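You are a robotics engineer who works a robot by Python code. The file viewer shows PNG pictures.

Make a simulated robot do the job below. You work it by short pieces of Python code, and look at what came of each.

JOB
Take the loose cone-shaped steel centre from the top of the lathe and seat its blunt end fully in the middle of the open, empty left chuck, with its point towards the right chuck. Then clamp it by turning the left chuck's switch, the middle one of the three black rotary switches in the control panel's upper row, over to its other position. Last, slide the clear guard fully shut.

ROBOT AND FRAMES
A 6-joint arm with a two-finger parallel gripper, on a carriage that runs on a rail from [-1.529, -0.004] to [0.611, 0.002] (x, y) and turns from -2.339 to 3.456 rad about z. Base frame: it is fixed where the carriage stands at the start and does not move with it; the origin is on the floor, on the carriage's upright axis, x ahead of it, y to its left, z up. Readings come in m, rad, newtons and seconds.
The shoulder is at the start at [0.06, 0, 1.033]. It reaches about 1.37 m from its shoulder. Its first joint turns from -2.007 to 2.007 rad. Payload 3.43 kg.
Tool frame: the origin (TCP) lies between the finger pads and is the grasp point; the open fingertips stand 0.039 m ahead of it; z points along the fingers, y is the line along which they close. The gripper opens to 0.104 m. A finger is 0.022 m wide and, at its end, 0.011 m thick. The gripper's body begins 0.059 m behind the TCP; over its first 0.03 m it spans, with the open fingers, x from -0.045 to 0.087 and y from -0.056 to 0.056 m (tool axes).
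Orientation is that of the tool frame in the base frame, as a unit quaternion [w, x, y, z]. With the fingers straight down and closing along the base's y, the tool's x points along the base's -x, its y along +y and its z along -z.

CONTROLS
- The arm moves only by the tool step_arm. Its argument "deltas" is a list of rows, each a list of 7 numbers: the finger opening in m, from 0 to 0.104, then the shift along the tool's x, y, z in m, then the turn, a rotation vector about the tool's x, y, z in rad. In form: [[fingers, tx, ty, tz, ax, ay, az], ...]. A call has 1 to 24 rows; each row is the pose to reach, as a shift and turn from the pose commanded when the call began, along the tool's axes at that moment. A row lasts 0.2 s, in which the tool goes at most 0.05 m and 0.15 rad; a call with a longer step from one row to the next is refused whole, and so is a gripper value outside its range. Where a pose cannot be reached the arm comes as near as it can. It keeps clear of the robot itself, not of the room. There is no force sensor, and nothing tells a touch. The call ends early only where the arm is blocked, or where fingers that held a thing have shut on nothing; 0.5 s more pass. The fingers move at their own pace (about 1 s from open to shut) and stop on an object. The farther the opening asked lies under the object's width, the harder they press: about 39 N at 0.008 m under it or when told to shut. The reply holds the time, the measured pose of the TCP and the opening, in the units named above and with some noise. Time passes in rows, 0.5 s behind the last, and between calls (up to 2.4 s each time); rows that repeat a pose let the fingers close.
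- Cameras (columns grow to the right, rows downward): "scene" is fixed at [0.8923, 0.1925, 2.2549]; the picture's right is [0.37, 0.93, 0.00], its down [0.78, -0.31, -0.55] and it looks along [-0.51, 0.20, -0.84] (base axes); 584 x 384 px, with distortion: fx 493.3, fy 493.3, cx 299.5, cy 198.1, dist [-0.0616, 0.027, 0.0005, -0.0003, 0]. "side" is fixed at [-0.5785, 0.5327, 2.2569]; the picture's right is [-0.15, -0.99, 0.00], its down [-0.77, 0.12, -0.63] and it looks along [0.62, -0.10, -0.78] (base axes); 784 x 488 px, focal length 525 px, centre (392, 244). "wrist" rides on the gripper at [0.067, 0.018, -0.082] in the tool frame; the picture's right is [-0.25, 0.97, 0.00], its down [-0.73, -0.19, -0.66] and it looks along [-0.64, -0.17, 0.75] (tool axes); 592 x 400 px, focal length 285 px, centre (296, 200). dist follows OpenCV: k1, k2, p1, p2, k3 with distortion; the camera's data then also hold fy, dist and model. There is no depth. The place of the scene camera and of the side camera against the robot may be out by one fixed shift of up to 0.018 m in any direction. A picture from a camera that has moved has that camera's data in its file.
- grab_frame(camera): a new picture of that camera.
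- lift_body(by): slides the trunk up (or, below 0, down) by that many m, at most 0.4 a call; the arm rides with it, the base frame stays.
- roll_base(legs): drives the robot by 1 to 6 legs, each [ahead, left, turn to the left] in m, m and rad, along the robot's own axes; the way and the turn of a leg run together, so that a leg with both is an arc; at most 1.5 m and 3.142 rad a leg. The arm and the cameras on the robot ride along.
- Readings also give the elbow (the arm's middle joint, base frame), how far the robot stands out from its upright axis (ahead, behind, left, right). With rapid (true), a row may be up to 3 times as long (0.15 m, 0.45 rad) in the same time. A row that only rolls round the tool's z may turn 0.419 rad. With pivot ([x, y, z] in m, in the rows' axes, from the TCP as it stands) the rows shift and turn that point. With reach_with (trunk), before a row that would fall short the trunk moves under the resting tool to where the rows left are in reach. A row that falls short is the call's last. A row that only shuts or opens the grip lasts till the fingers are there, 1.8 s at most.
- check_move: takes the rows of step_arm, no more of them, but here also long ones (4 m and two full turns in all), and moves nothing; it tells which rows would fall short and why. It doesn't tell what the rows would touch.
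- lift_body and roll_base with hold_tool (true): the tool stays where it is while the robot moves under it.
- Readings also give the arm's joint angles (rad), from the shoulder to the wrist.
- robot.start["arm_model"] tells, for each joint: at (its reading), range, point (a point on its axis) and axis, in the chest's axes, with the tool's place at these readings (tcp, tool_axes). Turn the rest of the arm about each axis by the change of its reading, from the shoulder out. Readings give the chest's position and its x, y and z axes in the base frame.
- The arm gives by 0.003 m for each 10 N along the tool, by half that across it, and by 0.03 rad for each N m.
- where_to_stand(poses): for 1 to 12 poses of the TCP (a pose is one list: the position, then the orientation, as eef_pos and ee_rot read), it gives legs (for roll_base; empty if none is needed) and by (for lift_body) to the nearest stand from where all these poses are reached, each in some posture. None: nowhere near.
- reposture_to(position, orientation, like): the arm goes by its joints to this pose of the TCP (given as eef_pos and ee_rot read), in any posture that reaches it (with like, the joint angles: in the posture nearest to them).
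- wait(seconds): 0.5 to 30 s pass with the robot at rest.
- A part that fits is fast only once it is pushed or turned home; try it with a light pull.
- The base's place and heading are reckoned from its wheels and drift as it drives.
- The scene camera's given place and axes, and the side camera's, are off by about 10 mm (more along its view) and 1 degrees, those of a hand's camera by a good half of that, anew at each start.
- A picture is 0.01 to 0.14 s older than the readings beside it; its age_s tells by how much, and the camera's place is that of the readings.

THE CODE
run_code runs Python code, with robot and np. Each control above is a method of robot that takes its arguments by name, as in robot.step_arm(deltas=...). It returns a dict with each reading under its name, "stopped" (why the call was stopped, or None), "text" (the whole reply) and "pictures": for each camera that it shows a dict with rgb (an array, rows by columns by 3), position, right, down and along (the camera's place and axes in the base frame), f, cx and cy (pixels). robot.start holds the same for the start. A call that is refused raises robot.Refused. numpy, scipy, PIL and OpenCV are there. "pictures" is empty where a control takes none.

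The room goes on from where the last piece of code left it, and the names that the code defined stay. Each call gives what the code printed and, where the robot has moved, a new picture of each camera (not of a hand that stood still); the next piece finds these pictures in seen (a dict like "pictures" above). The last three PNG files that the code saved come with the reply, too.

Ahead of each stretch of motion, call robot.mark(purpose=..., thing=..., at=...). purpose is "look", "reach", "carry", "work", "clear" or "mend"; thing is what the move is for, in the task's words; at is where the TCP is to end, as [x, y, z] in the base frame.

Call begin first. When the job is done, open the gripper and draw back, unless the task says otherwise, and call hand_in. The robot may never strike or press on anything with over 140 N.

Request:
begin()

```text
The code runs in /workdir/runs/start0.
t: 0.0
eef_pos: [0.8113, 0.0036, 1.4072]
ee_rot: [0.0, 0.0, 1.0, -0.001]
width: 0.1038
joint angles: [-0.005, 0.367, 0.0, 1.391, 0.0, 1.384, 0.005]
elbow: [0.3517, 0.0011, 1.6601]
trunk travel left (down, up): [-0.648, 0.342]
robot x, y, heading: [-0.0017, -0.0, -0.003]
stands out: [0.856, 1.76, 0.34, 0.247]
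chest position: [-0.0003, -0.0002, 1.0337]
chest axes: [[1.0, 0.0, 0.0], [0.0, 1.0, 0.0], [0.0, 0.0, 1.0]]
at 0 s; pictures: scene, wrist, side
```

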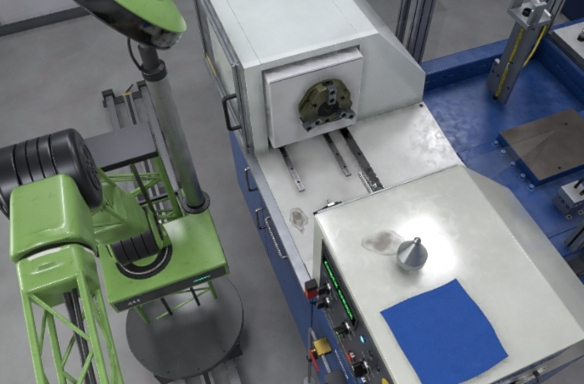

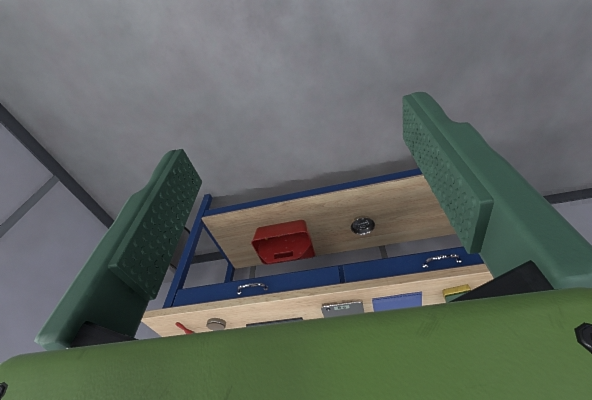

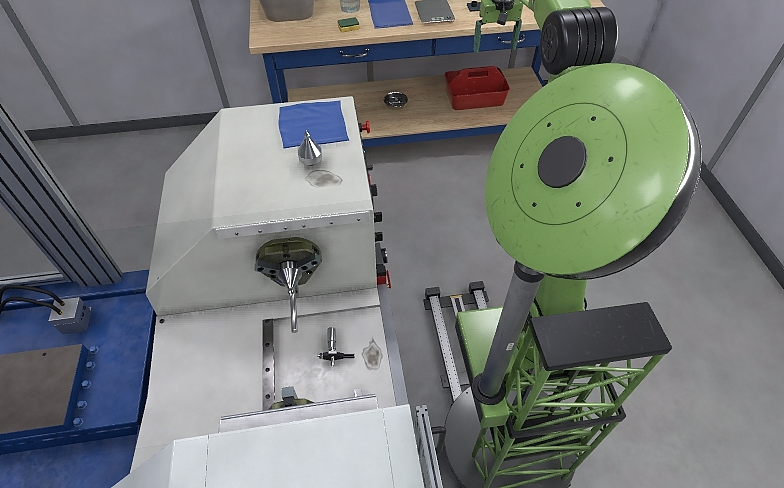

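```python
from PIL import Image
import cv2, json
S=robot.start
for k,v in S.items():
    if k!='pictures': print(k, v)
for c,p in S['pictures'].items():
    print(c,{k:v for k,v in p.items() if k!='rgb'})
def save(p,name,box=None,s=2):
    im=Image.fromarray(p['rgb'] if isinstance(p,dict) else p)
    if box: im=im.crop(box)
    im=im.resize((int(im.width*s),int(im.height*s)),Image.LANCZOS); im.save(name)
save(S['pictures']['scene'],'a.png',s=2.5)
save(S['pictures']['side'],'b.png',s=2)
```

```text
stopped None
text t: 0.0
eef_pos: [0.8113, 0.0036, 1.4072]
ee_rot: [0.0, 0.0, 1.0, -0.001]
width: 0.1038
joint angles: [-0.005, 0.367, 0.0, 1.391, 0.0, 1.384, 0.005]
elbow: [0.3517, 0.0011, 1.6601]
trunk travel left (down, up): [-0.648, 0.342]
robot x, y, heading: [-0.0017, -0.0, -0.003]
stands out: [0.856, 1.76, 0.34, 0.247]
chest position: [-0.0003, -0.0002, 1.0337]
chest axes: [[1.0, 0.0, 0.0], [0.0, 1.0, 0.0], [0.0, 0.0, 1.0]]
t 0.0
eef_pos [0.8113, 0.0036, 1.4072]
ee_rot [0.0, 0.0, 1.0, -0.001]
width 0.1038
joint angles [-0.005, 0.367, 0.0, 1.391, 0.0, 1.384, 0.005]
elbow [0.3517, 0.0011, 1.6601]
trunk travel left (down, up) [-0.648, 0.342]
robot x, y, heading [-0.0017, -0.0, -0.003]
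stands out [0.856, 1.76, 0.34, 0.247]
chest position [-0.0003, -0.0002, 1.0337]
chest axes [[1.0, 0.0, 0.0], [0.0, 1.0, 0.0], [0.0, 0.0, 1.0]]
arm_model {'at': [-0.00471, 0.366, 0.0, 1.39103, 0.0, 1.38457, 0.00489], 'range': [[-1.95477, 1.95477], [-0.31416, 2.70526], [0.0, 0.0], [0.03491, 2.56563], [-2.86234, 2.86234], [-2.00713, 2.00713], [-3.00197, 3.00197]], 'point': [[0.06, 0.0, -0.1], [0.06, 0.0, 0.0], [0.1341, 0.0004, 0.1933], [0.3503, 0.0014, 0.6277], [0.5035, 0.0021, 0.646], [0.8109, 0.0036, 0.5881], [0.8109, 0.0036, 0.5181]], 'axis': [[0.0, 0.0, -1.0], [-0.0047, 1.0, 0.0], [0.0, 0.0, 0.0], [-0.0047, 1.0, 0.0], [0.9827, 0.0047, -0.1851], [-0.0048, 1.0, -0.0001], [0.0001, -0.0001, -1.0]], 'slides': [False, False, False, False, False, False, False], 'tcp': [0.8109, 0.0036, 0.3736], 'tool_axes': [[-1.0, 0.0001, -0.0001], [0.0001, 1.0, -0.0001], [0.0001, -0.0001, -1.0]]}
scene {'position': array([0.8923, 0.1925, 2.2549]), 'right': array([0.3711, 0.9286, 0.    ]), 'down': array([ 0.777 , -0.3106, -0.5476]), 'along': array([-0.5085,  0.2032, -0.8368]), 'f': 493.3, 'cx': 299.5, 'cy': 198.1, 'fy': 493.3, 'dist': array([-0.0616,  0.027 ,  0.0005, -0.0003,  0.    ]), 'model': 'radial', 'age_s': 0.103}
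wrist {'position': array([0.7446, 0.021 , 1.4886]), 'right': array([2.516e-01, 9.679e-01, 5.000e-04]), 'down': array([ 0.7287, -0.1897,  0.6581]), 'along': array([ 0.637 , -0.1651, -0.753 ]), 'f': 284.8, 'cx': 296.0, 'cy': 200.0, 'age_s': 0.016}
side {'position': array([-0.5785,  0.5327,  2.2569]), 'right': array([-0.1521, -0.9884,  0.    ]), 'down': array([-0.7683,  0.1183, -0.6291]), 'along': array([ 0.6217, -0.0957, -0.7774]), 'f': 525.3, 'cx': 392.0, 'cy': 244.0, 'age_s': 0.115}
at 0 s; pictures: a.png, b.png
```

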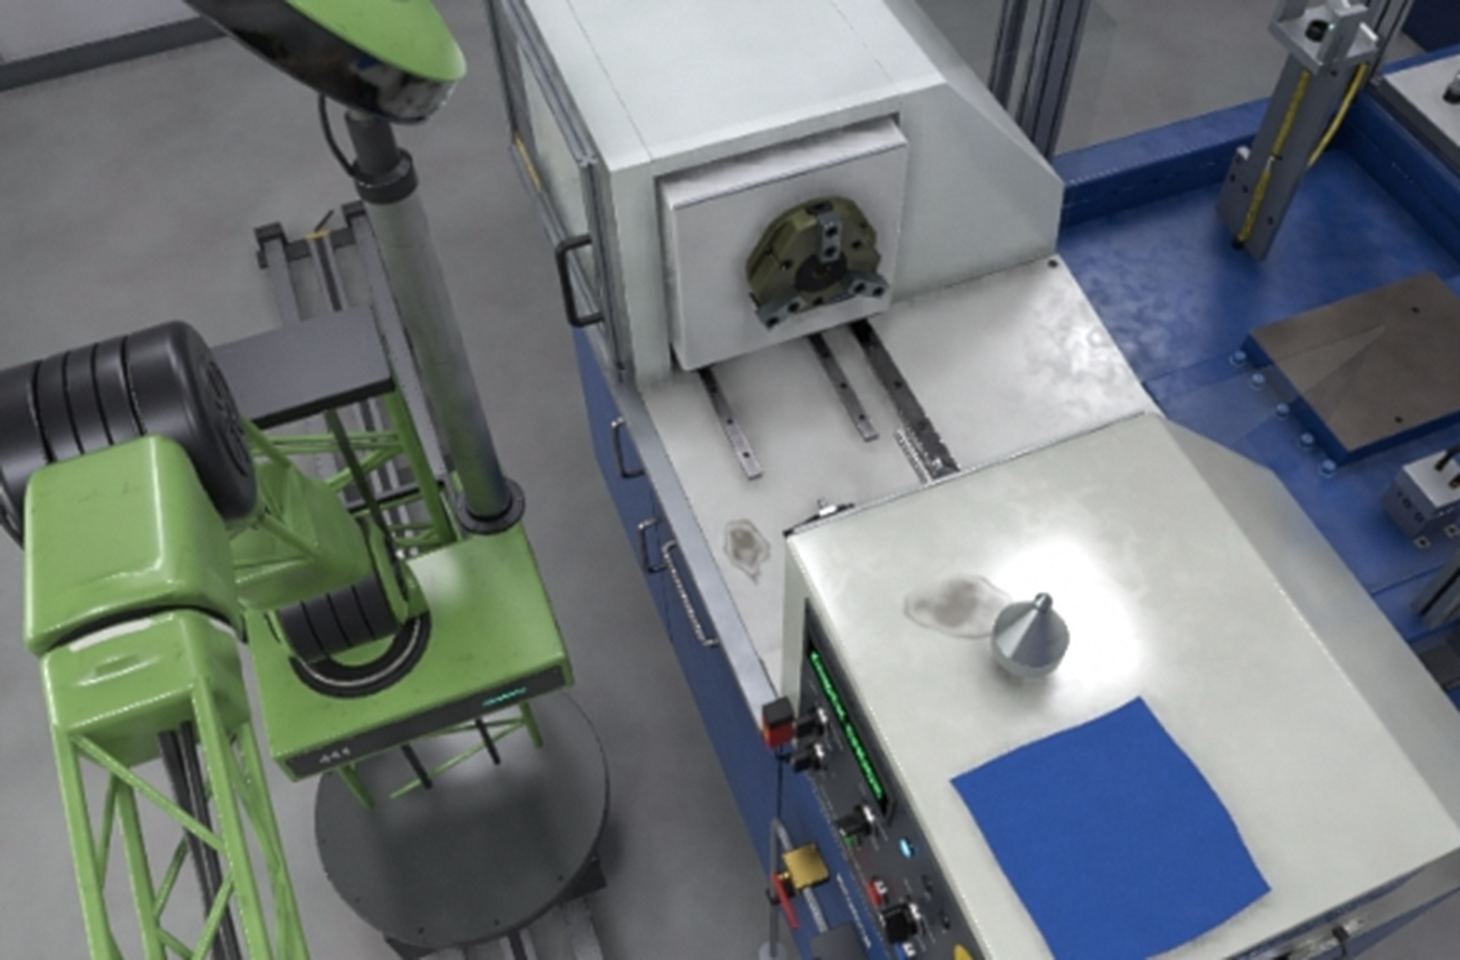

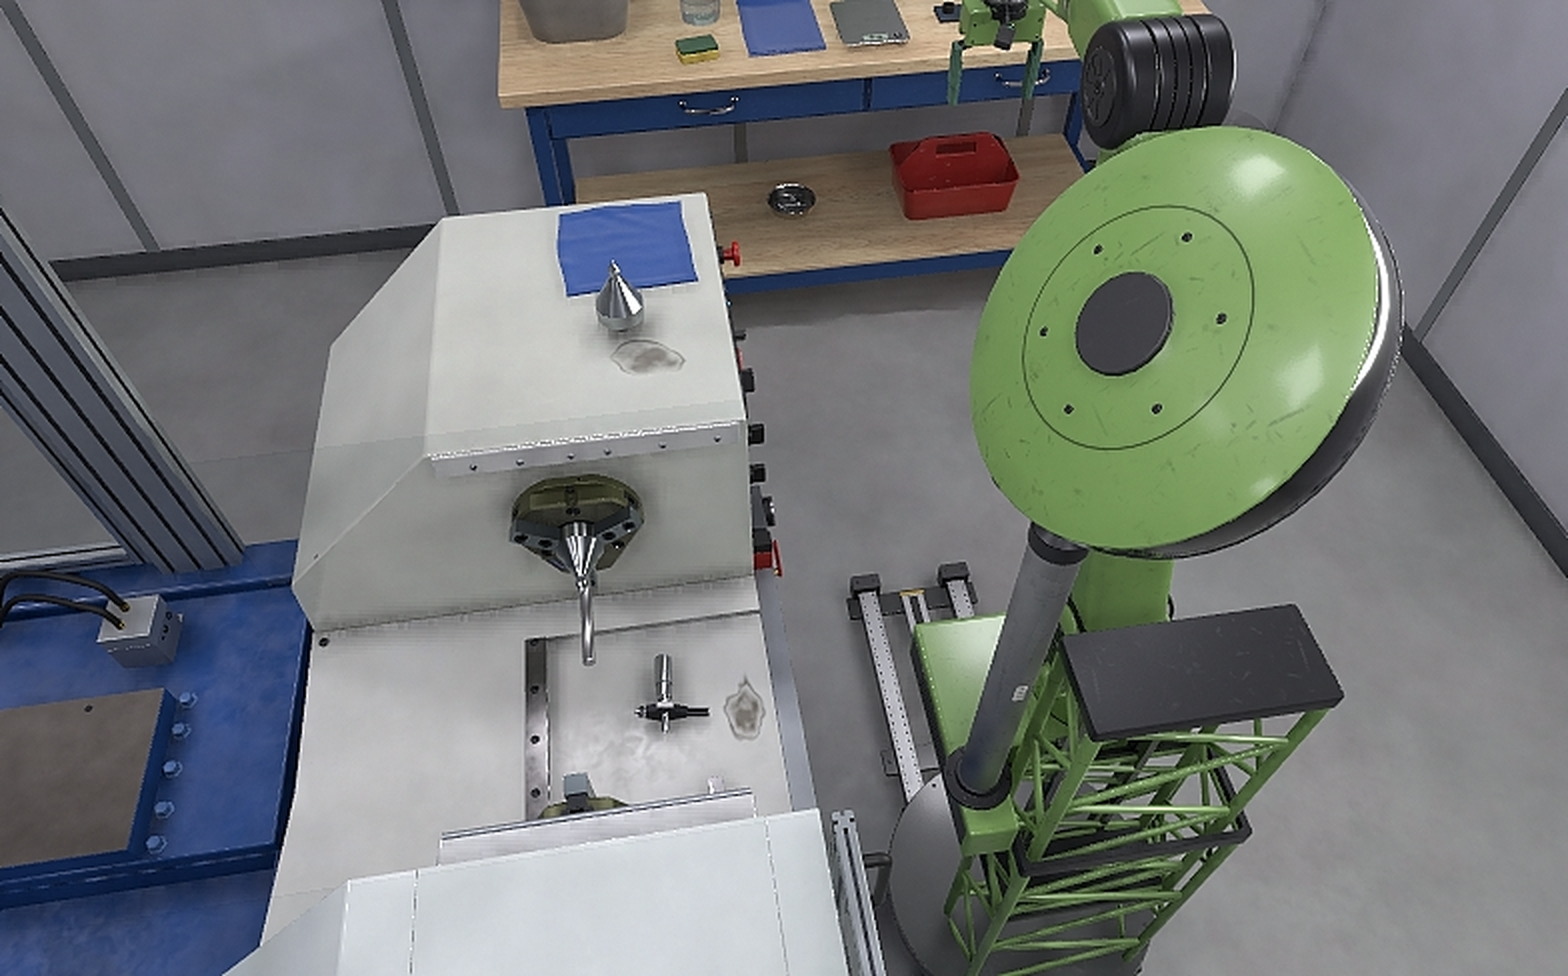

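```python
from scipy.spatial.transform import Rotation as Rot
def grab(cam,n=6):
    ps=[robot.grab_frame(camera=cam)['pictures'][cam] for _ in range(n)]
    p=dict(ps[-1]); p['rgb']=np.clip(np.mean([q['rgb'].astype(float) for q in ps],0)+.5,0,255).astype(np.uint8)
    for k in ['position','right','down','along']:
        p[k]=np.mean([q[k] for q in ps],0)
    return p
r=robot.grab_frame(camera='scene'); print(r.keys(), r['text'])
sc0=grab('scene'); sd0=grab('side')
def zoom(p,name,box,s=8,grid=10,gamma=1.0,pts=None):
    from PIL import ImageDraw
    a=p['rgb'] if isinstance(p,dict) else p
    if gamma!=1: a=(255*(a/255.)**gamma).astype(np.uint8)
    im=Image.fromarray(a).crop(box); im=im.resize((int(im.width*s),int(im.height*s)),Image.BICUBIC)
    d=ImageDraw.Draw(im)
    if grid:
        for x in range((box[0]//grid+1)*grid,box[2],grid):
            X=(x-box[0]+.5)*s; d.line([(X,0),(X,8)],fill=(255,255,0)); d.text((X+2,8),str(x),fill=(255,0,0))
            for y in range((box[1]//grid+1)*grid,box[3],grid):
                Y=(y-box[1]+.5)*s; d.ellipse([X-1,Y-1,X+1,Y+1],fill=(255,0,0))
        for y in range((box[1]//grid+1)*grid,box[3],grid):
            Y=(y-box[1]+.5)*s; d.line([(0,Y),(8,Y)],fill=(255,255,0)); d.text((10,Y-4),str(y),fill=(255,0,0))
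    if pts is not None:
        for u,v in pts:
            X=(u-box[0]+.5)*s;Y=(v-box[1]+.5)*s; d.ellipse([X-1.5,Y-1.5,X+1.5,Y+1.5],fill=(0,255,0))
    im.save(name)
zoom(sc0,'a.png',(380,220,450,290),12)
zoom(sd0,'b.png',(280,115,345,180),12)
zoom(sc0,'c.png',(255,35,375,160),8,gamma=.7)
```

```text
dict_keys(['stopped', 'text', 'taken', 'pictures']) taken
at 0 s; pictures: a.png, b.png, c.png
```

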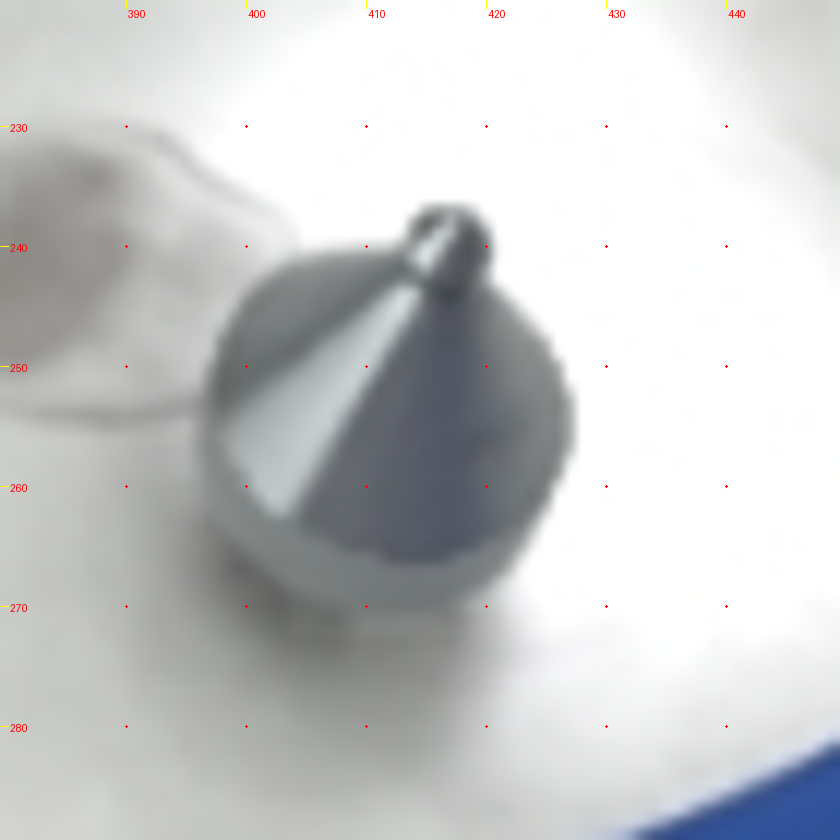

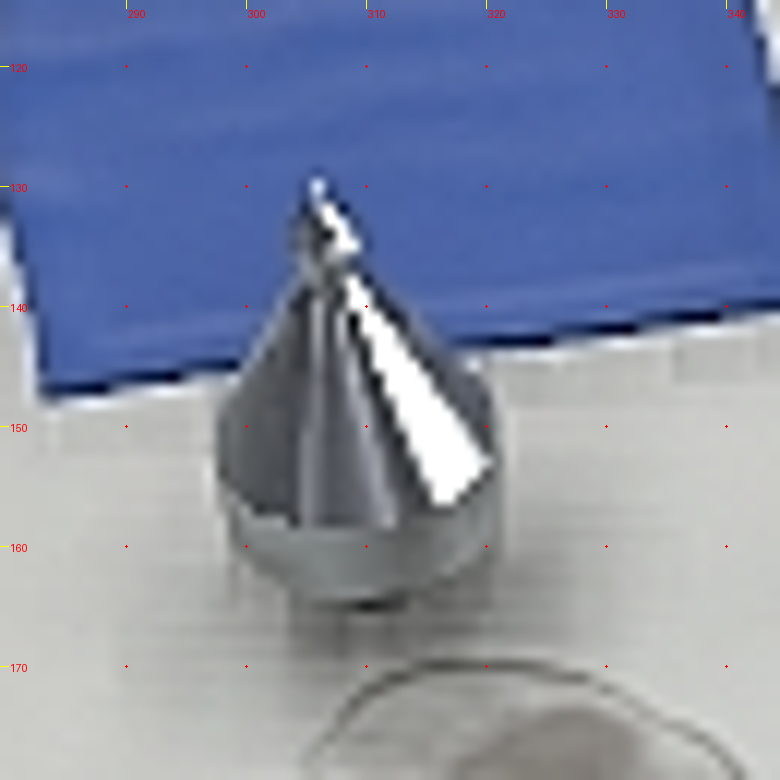

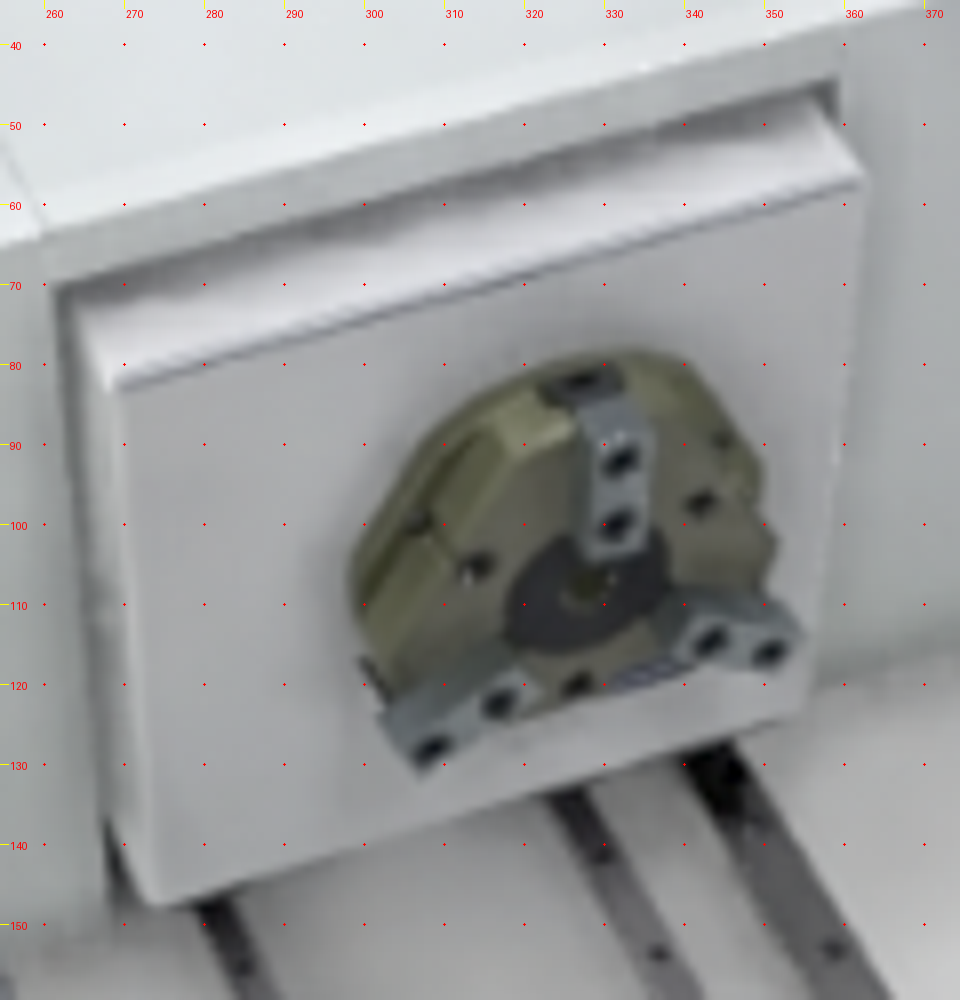

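```python
zoom(sc0,'a.png',(290,240,410,384),7,gamma=.7)
zoom(sd0,'b.png',(210,200,460,488),4,grid=20,gamma=.8)
zoom(sc0,'c.png',(180,0,300,180),6,gamma=.8)
```

```text
at 0 s; pictures: a.png, b.png, c.png
```

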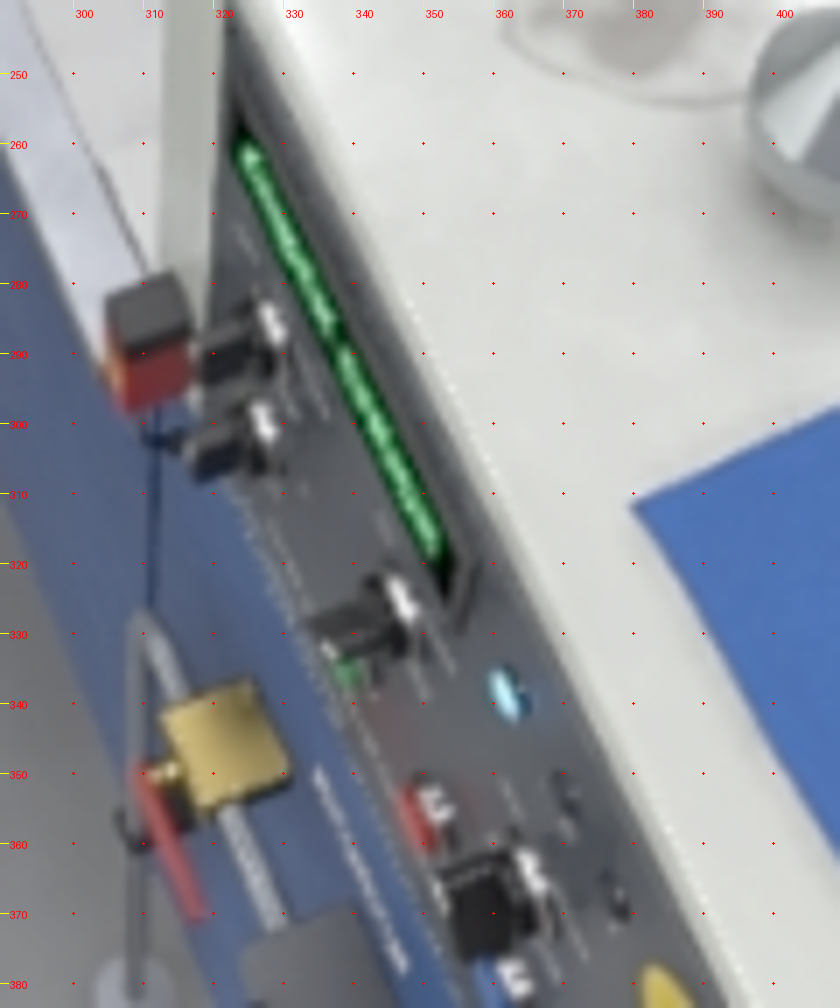

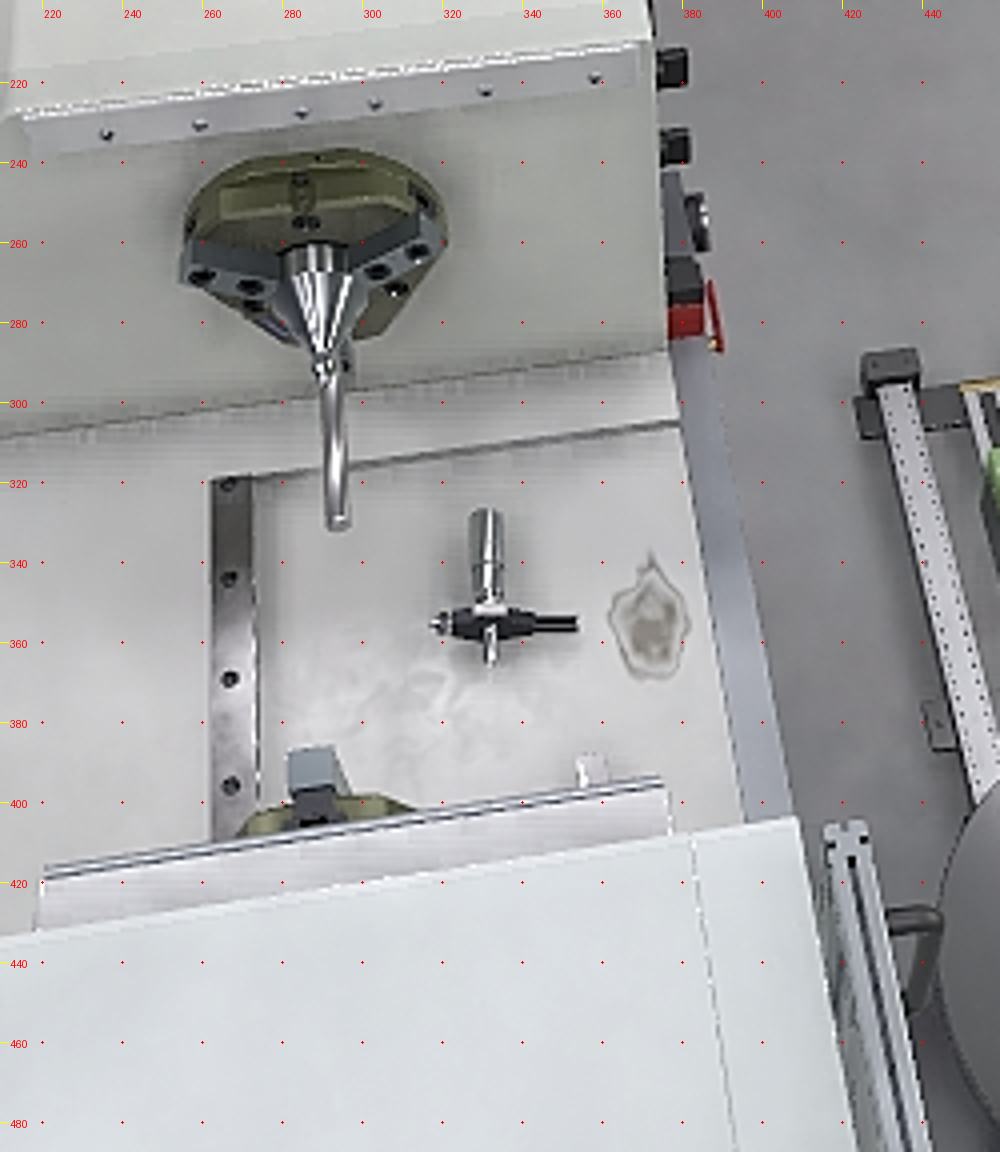

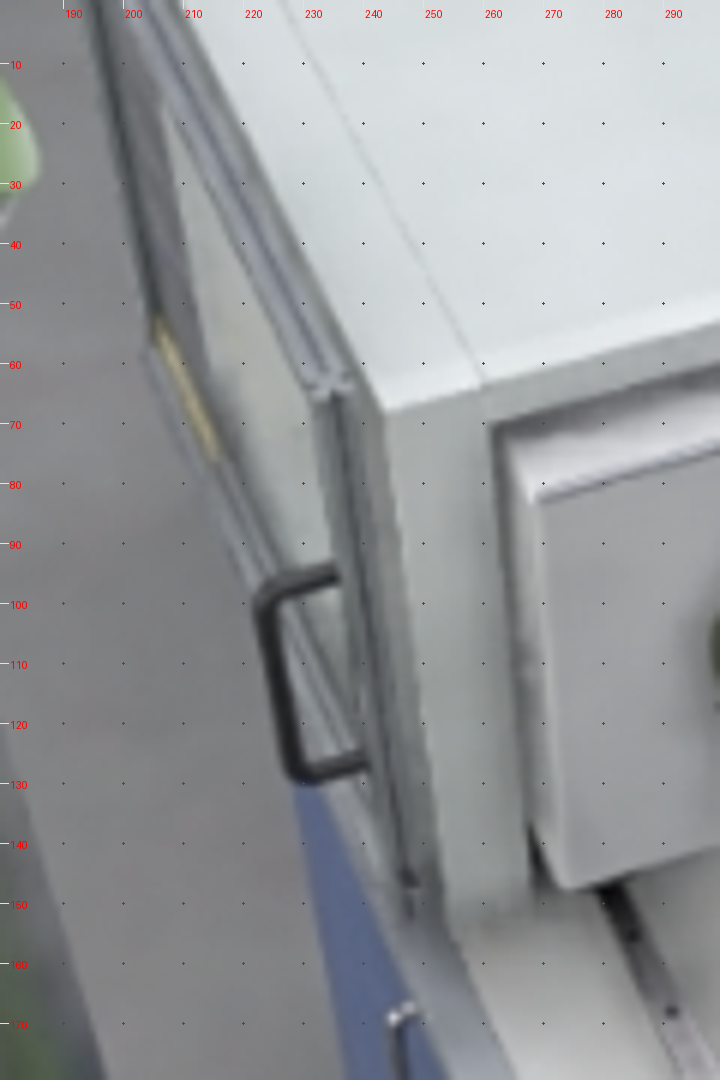

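```python
def camR(p): return np.array([p['right'],p['down'],p['along']],float)
def ray(p,uv):
    u,v=uv
    if 'dist' in p:
        K=np.array([[p['f'],0,p['cx']],[0,p['fy'],p['cy']],[0,0,1]])
        x,y=cv2.undistortPoints(np.array([[[u,v]]],float),K,np.array(p['dist']))[0,0]
    else: x,y=(u-p['cx'])/p['f'],(v-p['cy'])/p['f']
    d=camR(p).T@np.array([x,y,1.]); return np.array(p['position'],float),d/np.linalg.norm(d)
def proj(p,X):
    X=np.atleast_2d(X); c=(X-p['position'])@camR(p).T
    if 'dist' in p:
        K=np.array([[p['f'],0,p['cx']],[0,p['fy'],p['cy']],[0,0,1]])
        return cv2.projectPoints(c.reshape(-1,1,3),np.zeros(3),np.zeros(3),K,np.array(p['dist']))[0].reshape(-1,2)
    return np.c_[c[:,0]/c[:,2]*p['f']+p['cx'],c[:,1]/c[:,2]*p['f']+p['cy']]
def tri(*obs):
    A=np.zeros((3,3));b=np.zeros(3);rs=[ray(p,uv) for p,uv in obs]
    for o,d in rs:
        M=np.eye(3)-np.outer(d,d);A+=M;b+=M@o
    X=np.linalg.solve(A,b)
    return X,[round(float(np.linalg.norm(np.cross(X-o,d))),4) for o,d in rs]
def hit(p,uv,ax,val):
    o,d=ray(p,uv); return o+d*(val-o[ax])/d[ax]
np.set_printoptions(precision=4,suppress=True,linewidth=160)
prs={'tip':((417,238),(306,129.5)),'collar top ctr':((412.3,253.3),(309.2,151)),
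'cloth FL':((380,312),(349,140)),'cloth BL':((456.5,279),(283,148)),'cloth BR':((508,355.5),(279,106)),
'top FL':((314,215),(372,209)),'Lhouse top FR':((244,68),(409,404)),'guard top':((234.5,63),(421,407)),
'head top F':((269,83),(375,393.5)),'head top B':((362,57),(220,416)),'stain':((298,219),(372,356)),'stain2':((382,243),(325,178)),
'bolt':((421,105),(162,321)),'handle top':((224,99),(442,429)),'jaw top':((331,86),(287,386)),'rail end':((302,189),(357,388))}
for k,(a,b) in prs.items(): print(k,*tri((sc0,a),(sd0,b)))
print(proj(sd0,[[.8113,.0036+.057,1.4072-.039],[.8113,.0036-.057,1.4072-.039]]))
zoom(sd0,'a.png',(450,0,560,70),10)
```

```text
tip [0.5378 0.5889 1.3794] [0.001, 0.001]
collar top ctr [0.5376 0.5915 1.3075] [0.0032, 0.0032]
cloth FL [0.6171 0.4788 1.2659] [0.0044, 0.0044]
cloth BL [0.613  0.6682 1.2648] [0.0042, 0.0042]
cloth BR [0.7976 0.6734 1.2749] [0.0032, 0.0032]
top FL [0.3435 0.4458 1.2587] [0.0027, 0.0027]
Lhouse top FR [-0.1871  0.4446  1.2692] [0.0054, 0.0054]
guard top [-0.2022  0.4232  1.2831] [0.0043, 0.0043]
head top F [-0.1398  0.5042  1.2307] [0.0039, 0.0039]
head top B [-0.1402  0.8115  1.2309] [0.0006, 0.0006]
stain [0.1261 0.4879 0.8745] [0.0052, 0.0052]
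stain2 [0.4723 0.5582 1.2638] [0.0036, 0.0036]
bolt [0.0919 0.9219 1.2228] [0.0304, 0.0304]
handle top [-0.2053  0.3743  1.1527] [0.0054, 0.0054]
jaw top [-0.0844  0.683   1.2046] [0.0016, 0.0016]
rail end [0.03   0.5411 0.8877] [0.0048, 0.0048]
[[475.7919  58.6615]
 [511.9653  55.5192]]
at 0 s; pictures: a.png
```

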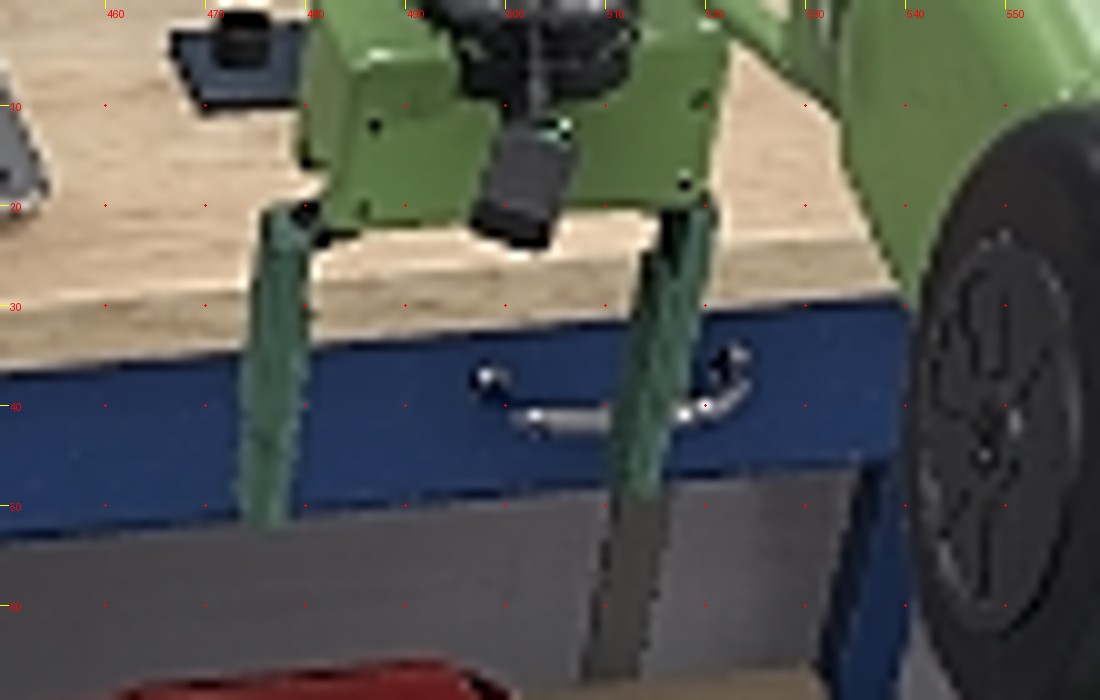

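```python
for k,uv in dict(t_out=(332.2,92),t_in=(331.7,100),l_in=(316.8,122.3),l_out=(308.7,128),r_in=(343.2,114.7),r_out=(350.7,116),ttip=(331.3,104.5),ltip=(320.7,119.5),rtip=(339,114),ctr=(330.6,112.3)).items():
    print(k,hit(sc0,uv,0,-0.085))
for k,uv in dict(face=(327.8,107.5),h1=(314.2,105.2),h2=(342,97.3),h3=(326.7,120)).items():
    print(k,[hit(sc0,uv,0,x) for x in (-0.105,-0.11,-0.115)])
for k,uv in dict(rodend=(294,330),ctip=(291,291),cyl=(289,268),jawL=(272,271),jawR=(304,267.5)).items():
    print(k,hit(sd0,uv,2,1.11),hit(sd0,uv,2,1.10))
for k,uv in dict(s1=(327,288),s1b=(326,302),s2=(346,327),s3=(364,367),sw=(316,284)).items():
    print(k,hit(sc0,uv,1,0.44))
print(tri((sc0,(321,289)),(sd0,(379,216))), tri((sc0,(319,304)),(sd0,(380,236))),tri((sc0,(338,330)),(sd0,(375,190))))
zoom(sd0,'a.png',(340,100,410,300),6)
zoom(sd0,'b.png',(290,140,330,175),24,grid=5,gamma=1.4)
```

```text
t_out [-0.085   0.6905  1.1769]
t_in [-0.085   0.6909  1.1425]
l_in [-0.085   0.6432  1.0592]
l_out [-0.085   0.6152  1.0434]
r_in [-0.085   0.737   1.0575]
r_out [-0.085   0.7658  1.0398]
ttip [-0.085   0.6907  1.1227]
ltip [-0.085   0.6566  1.0671]
rtip [-0.085   0.7212  1.0671]
ctr [-0.085   0.6903  1.0873]
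face [array([-0.105 ,  0.6891,  1.0903]), array([-0.11  ,  0.6916,  1.0844]), array([-0.115 ,  0.6941,  1.0786])]
h1 [array([-0.105 ,  0.6409,  1.1193]), array([-0.11  ,  0.6431,  1.1136]), array([-0.115 ,  0.6454,  1.1079])]
h2 [array([-0.105 ,  0.7371,  1.1183]), array([-0.11  ,  0.7398,  1.1126]), array([-0.115 ,  0.7426,  1.1069])]
h3 [array([-0.105 ,  0.6881,  1.0313]), array([-0.11  ,  0.6906,  1.0252]), array([-0.115 ,  0.6931,  1.0191])]
rodend [0.1045 0.6735 1.11  ] [0.1105 0.6747 1.1   ]
ctip [0.2224 0.677  1.11  ] [0.2294 0.6783 1.1   ]
cyl [0.2985 0.68   1.11  ] [0.3061 0.6812 1.1   ]
jawL [0.2953 0.7256 1.11  ] [0.303  0.7273 1.1   ]
jawR [0.294  0.6397 1.11  ] [0.3016 0.6407 1.1   ]
s1 [0.4607 0.44   1.0861]
s1b [0.4644 0.44   0.9986]
s2 [0.5742 0.44   1.0973]
s3 [0.6753 0.44   1.0928]
sw [0.397 0.44  0.974]
(array([0.4611, 0.4171, 1.0984]), [0.0054, 0.0054]) (array([0.4631, 0.4149, 1.0029]), [0.0048, 0.0048]) (array([0.5724, 0.4141, 1.0962]), [0.0053, 0.0053])
at 0 s; pictures: a.png, b.png
```

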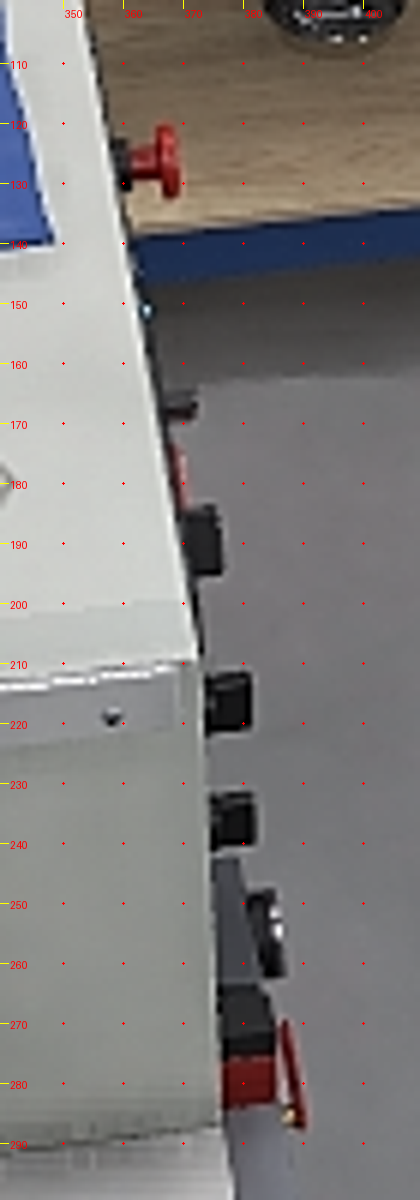

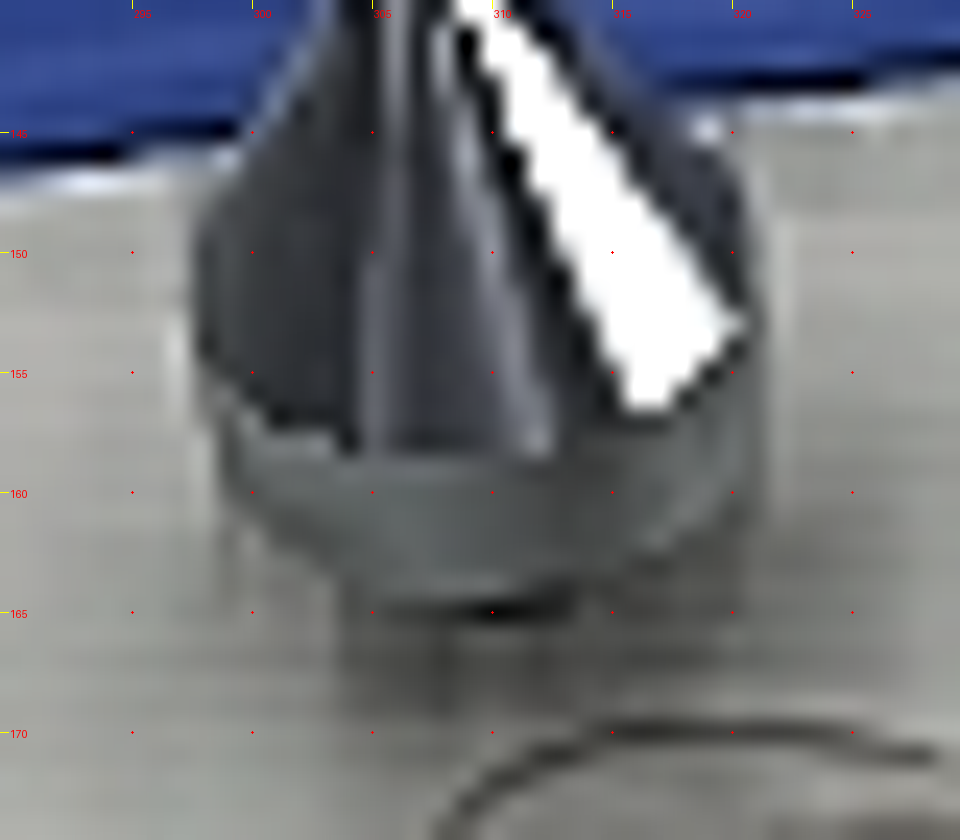

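```python
sc0=grab('scene',20); sd0=grab('side',20)
zoom(sd0,'a.png',(250,230,330,310),12,gamma=.7)
zoom(sc0,'b.png',(295,75,360,135),16,gamma=.55)
zoom(sd0,'c.png',(260,375,325,420),14,gamma=.8)
```

```text
at 0 s; pictures: a.png, b.png, c.png
```

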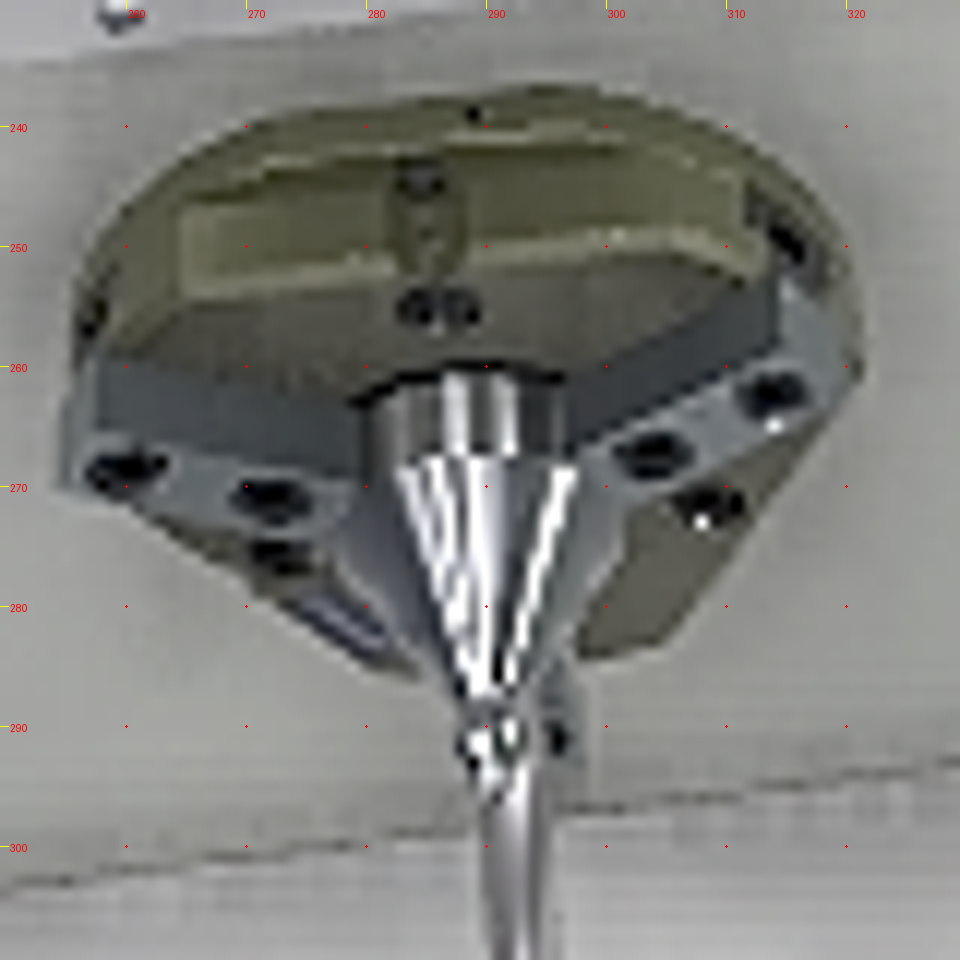

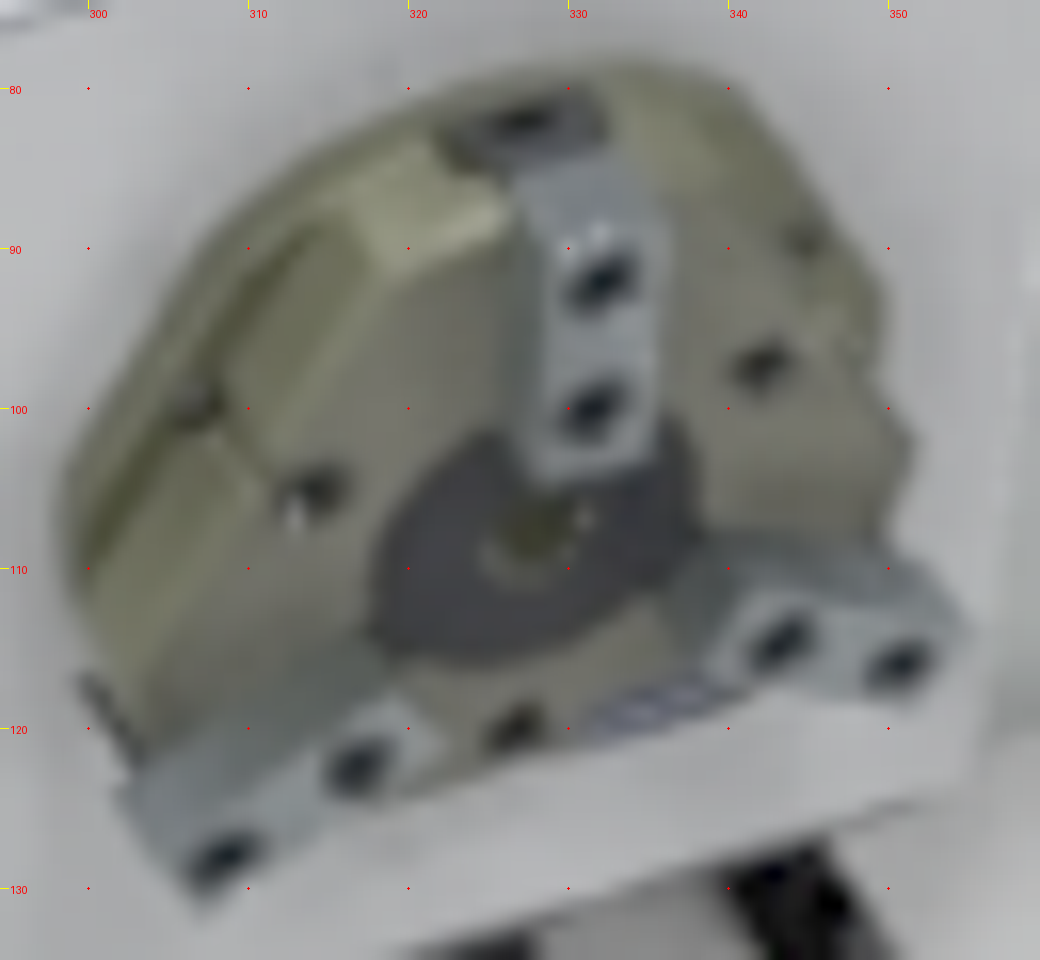

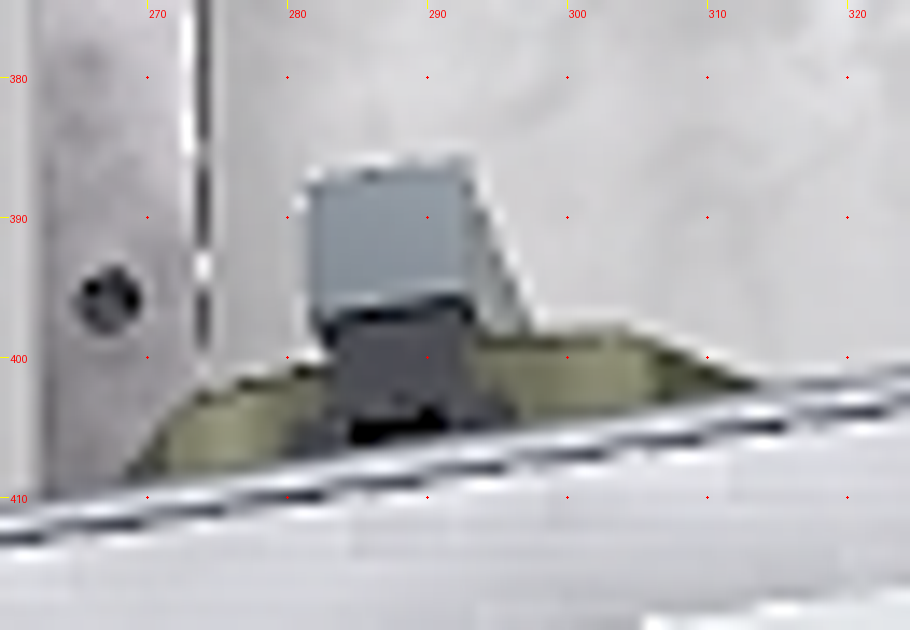

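```python
w0=grab('wrist',12)
zoom(w0,'a.png',(90,135,220,315),6,gamma=.7)
zoom(w0,'b.png',(385,80,515,265),6,gamma=.7)
print({k:v for k,v in w0.items() if k!='rgb'})
def q2R(q): return Rot.from_quat([q[1],q[2],q[3],q[0]]).as_matrix()
def R2q(R):
    q=Rot.from_matrix(R).as_quat(); return [float(q[3]),float(q[0]),float(q[1]),float(q[2])]
R0=q2R(S['ee_rot']);P0=np.array(S['eef_pos'])
print(R0.T@(w0['position']-P0), camR(w0)@R0)
print([m for m in dir(robot) if not m.startswith('_')])
```

```text
{'position': array([0.7446, 0.021 , 1.4886]), 'right': array([0.2516, 0.9679, 0.0005]), 'down': array([ 0.7287, -0.1897,  0.6581]), 'along': array([ 0.637 , -0.1651, -0.753 ]), 'f': 284.8, 'cx': 296.0, 'cy': 200.0, 'age_s': 0.016}
[ 0.0667  0.0172 -0.0814] [[-0.2516  0.9679 -0.0024]
 [-0.7287 -0.191  -0.6577]
 [-0.637  -0.1636  0.7533]]
['Refused', 'start']
at 0 s; pictures: a.png, b.png
```

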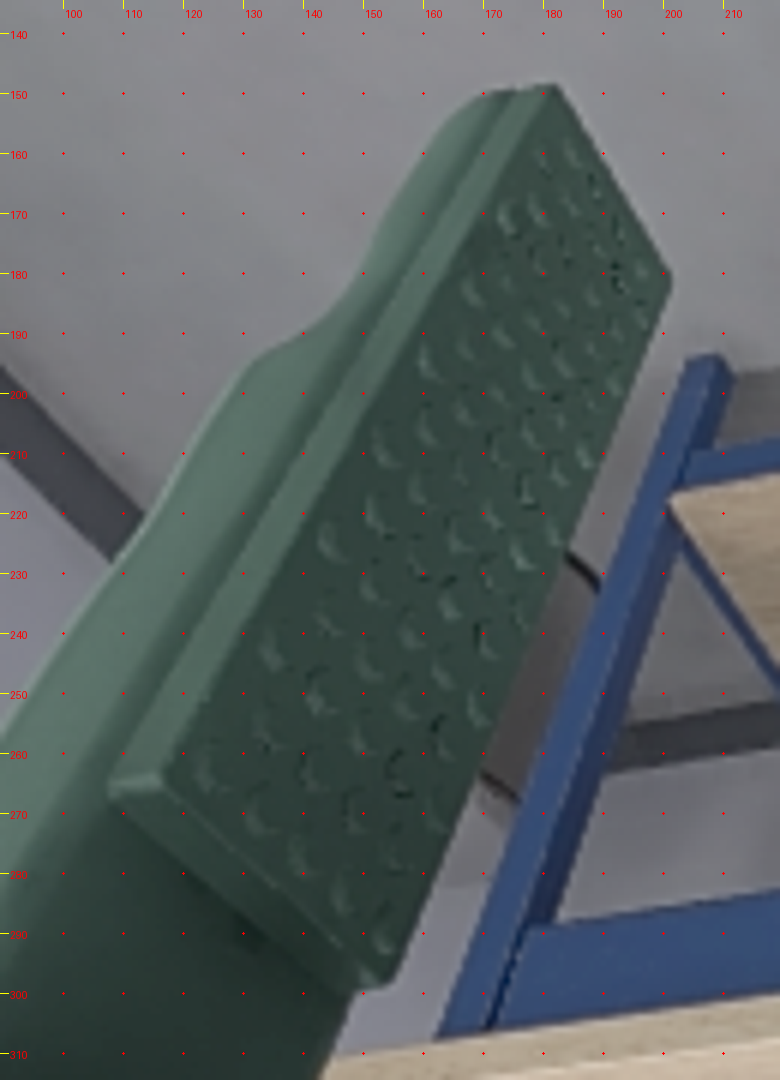

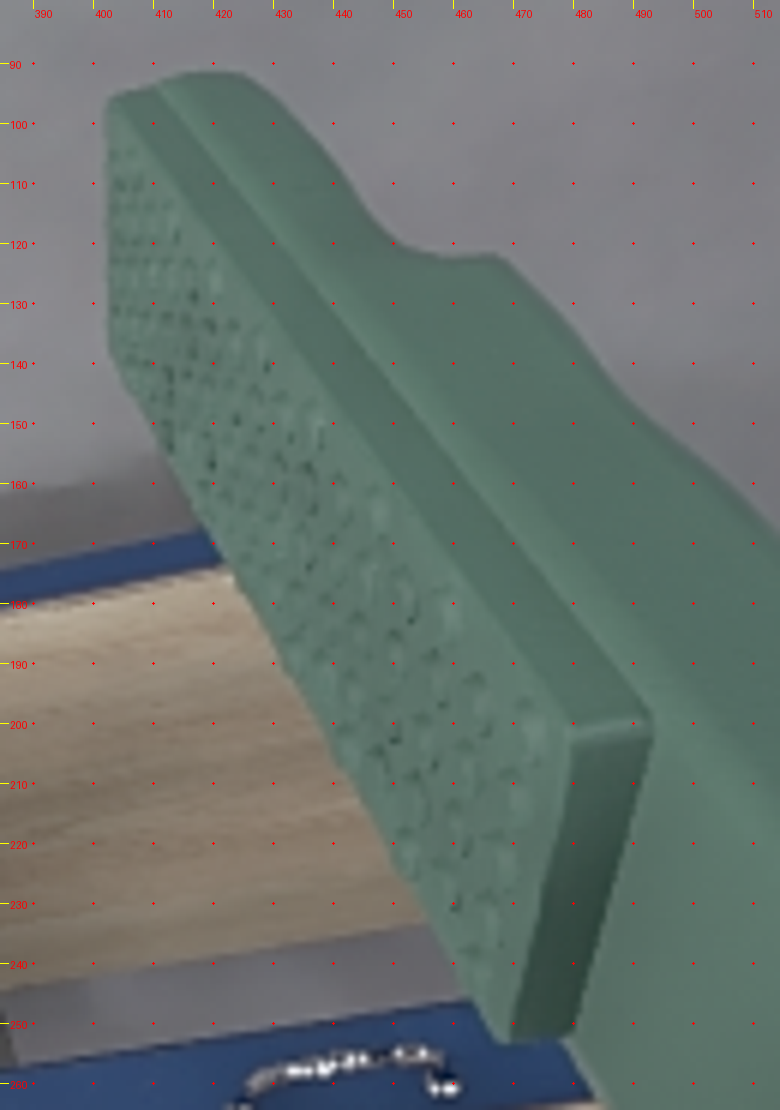

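```python
from scipy.optimize import least_squares
# nominal hand-eye
Rn=np.array([[-1,0,0],[0,1,0],[0,0,-1.]])
Rc_t=camR(w0)@Rn; u,_,vt=np.linalg.svd(Rc_t); Rc_t=u@vt
pc_t=np.array([0.0667,0.0176,-0.0817])
print(Rc_t)
wt=dict(position=pc_t,right=Rc_t[0],down=Rc_t[1],along=Rc_t[2],f=284.8,cx=295.5,cy=199.5)
padL=[(182.3,148.2),(201.7,181.3),(116,264),(154.5,299)]
padR=[(402,95),(402.5,138),(479.7,201),(468.5,253.5)]
for uv in padL: print(hit(wt,uv,1,-0.0519))
for uv in padR: print(hit(wt,uv,1,0.0519))
def mkcam(x):
    R=Rot.from_rotvec(x[3:6]).as_matrix()@Rc_t
    return dict(position=pc_t+x[:3],right=R[0],down=R[1],along=R[2],f=284.8,cx=295.5,cy=199.5)
def padres(x,g):
    hw,z1,z0,hy=g
    X=[[sx*hw,sy*hy,z] for sy in(-1,1) for z in (z1,z0) for sx in (1,-1)]
    return np.r_[(proj(mkcam(x),X)-np.array(padL+padR)).ravel()/0.5,(hw-.011)/.001,(z1-.039)/.0005,(hy-.0519)/.0003]
f=lambda x: np.r_[padres(x[:6],x[6:]),x[:3]/.005,x[3:6]/.01]
s=least_squares(f,np.r_[np.zeros(6),.011,.039,-.02,.0519]); print(s.x,s.fun); print(np.sqrt(np.diag(np.linalg.inv(s.jac.T@s.jac))))
he=s.x[:6].copy(); padg=s.x[6:].copy()
AM=S['arm_model']
def fk(q,base=(0,0,0),zc=1.0337,full=False):
    T=np.eye(4); T[:3,:3]=Rot.from_rotvec([0,0,base[2]]).as_matrix(); T[:3,3]=[base[0],base[1],zc]; pts=[]
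    for i in range(7):
        a=np.array(AM['axis'][i]);p=np.array(AM['point'][i]); pts.append(T[:3,:3]@p+T[:3,3])
        if not a.any(): continue
        R=Rot.from_rotvec(a/np.linalg.norm(a)*(q[i]-AM['at'][i])).as_matrix()
        M=np.eye(4);M[:3,:3]=R;M[:3,3]=p-R@p;T=T@M
    P=T[:3,:3]@np.array(AM['tcp'])+T[:3,3];R=T[:3,:3]@np.array(AM['tool_axes']).T
    return (P,R,pts) if full else (P,R)
idx=[0,1,3,4,5,6]; rng=np.array(AM['range'])
def ik(P,R,q0,base=(0,0,0),zc=1.0337):
    def f(x):
        q=np.zeros(7);q[idx]=x;p,r=fk(q,base,zc)
        return np.r_[p-P,.3*Rot.from_matrix(r.T@R).as_rotvec()]
    s=least_squares(f,np.clip(np.array(q0)[idx],rng[idx,0]+1e-4,rng[idx,1]-1e-4),bounds=(rng[idx,0],rng[idx,1]))
    q=np.zeros(7);q[idx]=s.x;return q,np.linalg.norm(s.fun)
```

```text
[[-0.2515  0.9678 -0.0005]
 [-0.7287 -0.1897 -0.6581]
 [-0.637  -0.1651  0.753 ]]
[ 0.012  -0.0519  0.0358]
[-0.0081 -0.0519  0.0354]
[ 0.012  -0.0519 -0.0304]
[-0.0083 -0.0519 -0.0305]
[0.007  0.0519 0.0463]
[-0.0155  0.0519  0.0465]
[ 0.0068  0.0519 -0.0258]
[-0.0156  0.0519 -0.026 ]
[ 0.0002  0.0019  0.      0.0009 -0.0012  0.0024  0.0105  0.039  -0.0291  0.0519] [-0.0777 -0.3926  0.8551  0.118  -0.5651  0.4464  0.1652  0.0589  0.2341  0.3808  0.144   0.0495  0.4044  0.1363 -0.7413 -0.7632 -0.4575 -0.0001  0.0159
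  0.0475  0.3751  0.0014  0.0918 -0.1198  0.2362]
[0.0005 0.0004 0.0009 0.0027 0.003  0.0013 0.0001 0.0005 0.0007 0.0003]
at 0 s; pictures: none, as the robot has not moved
```

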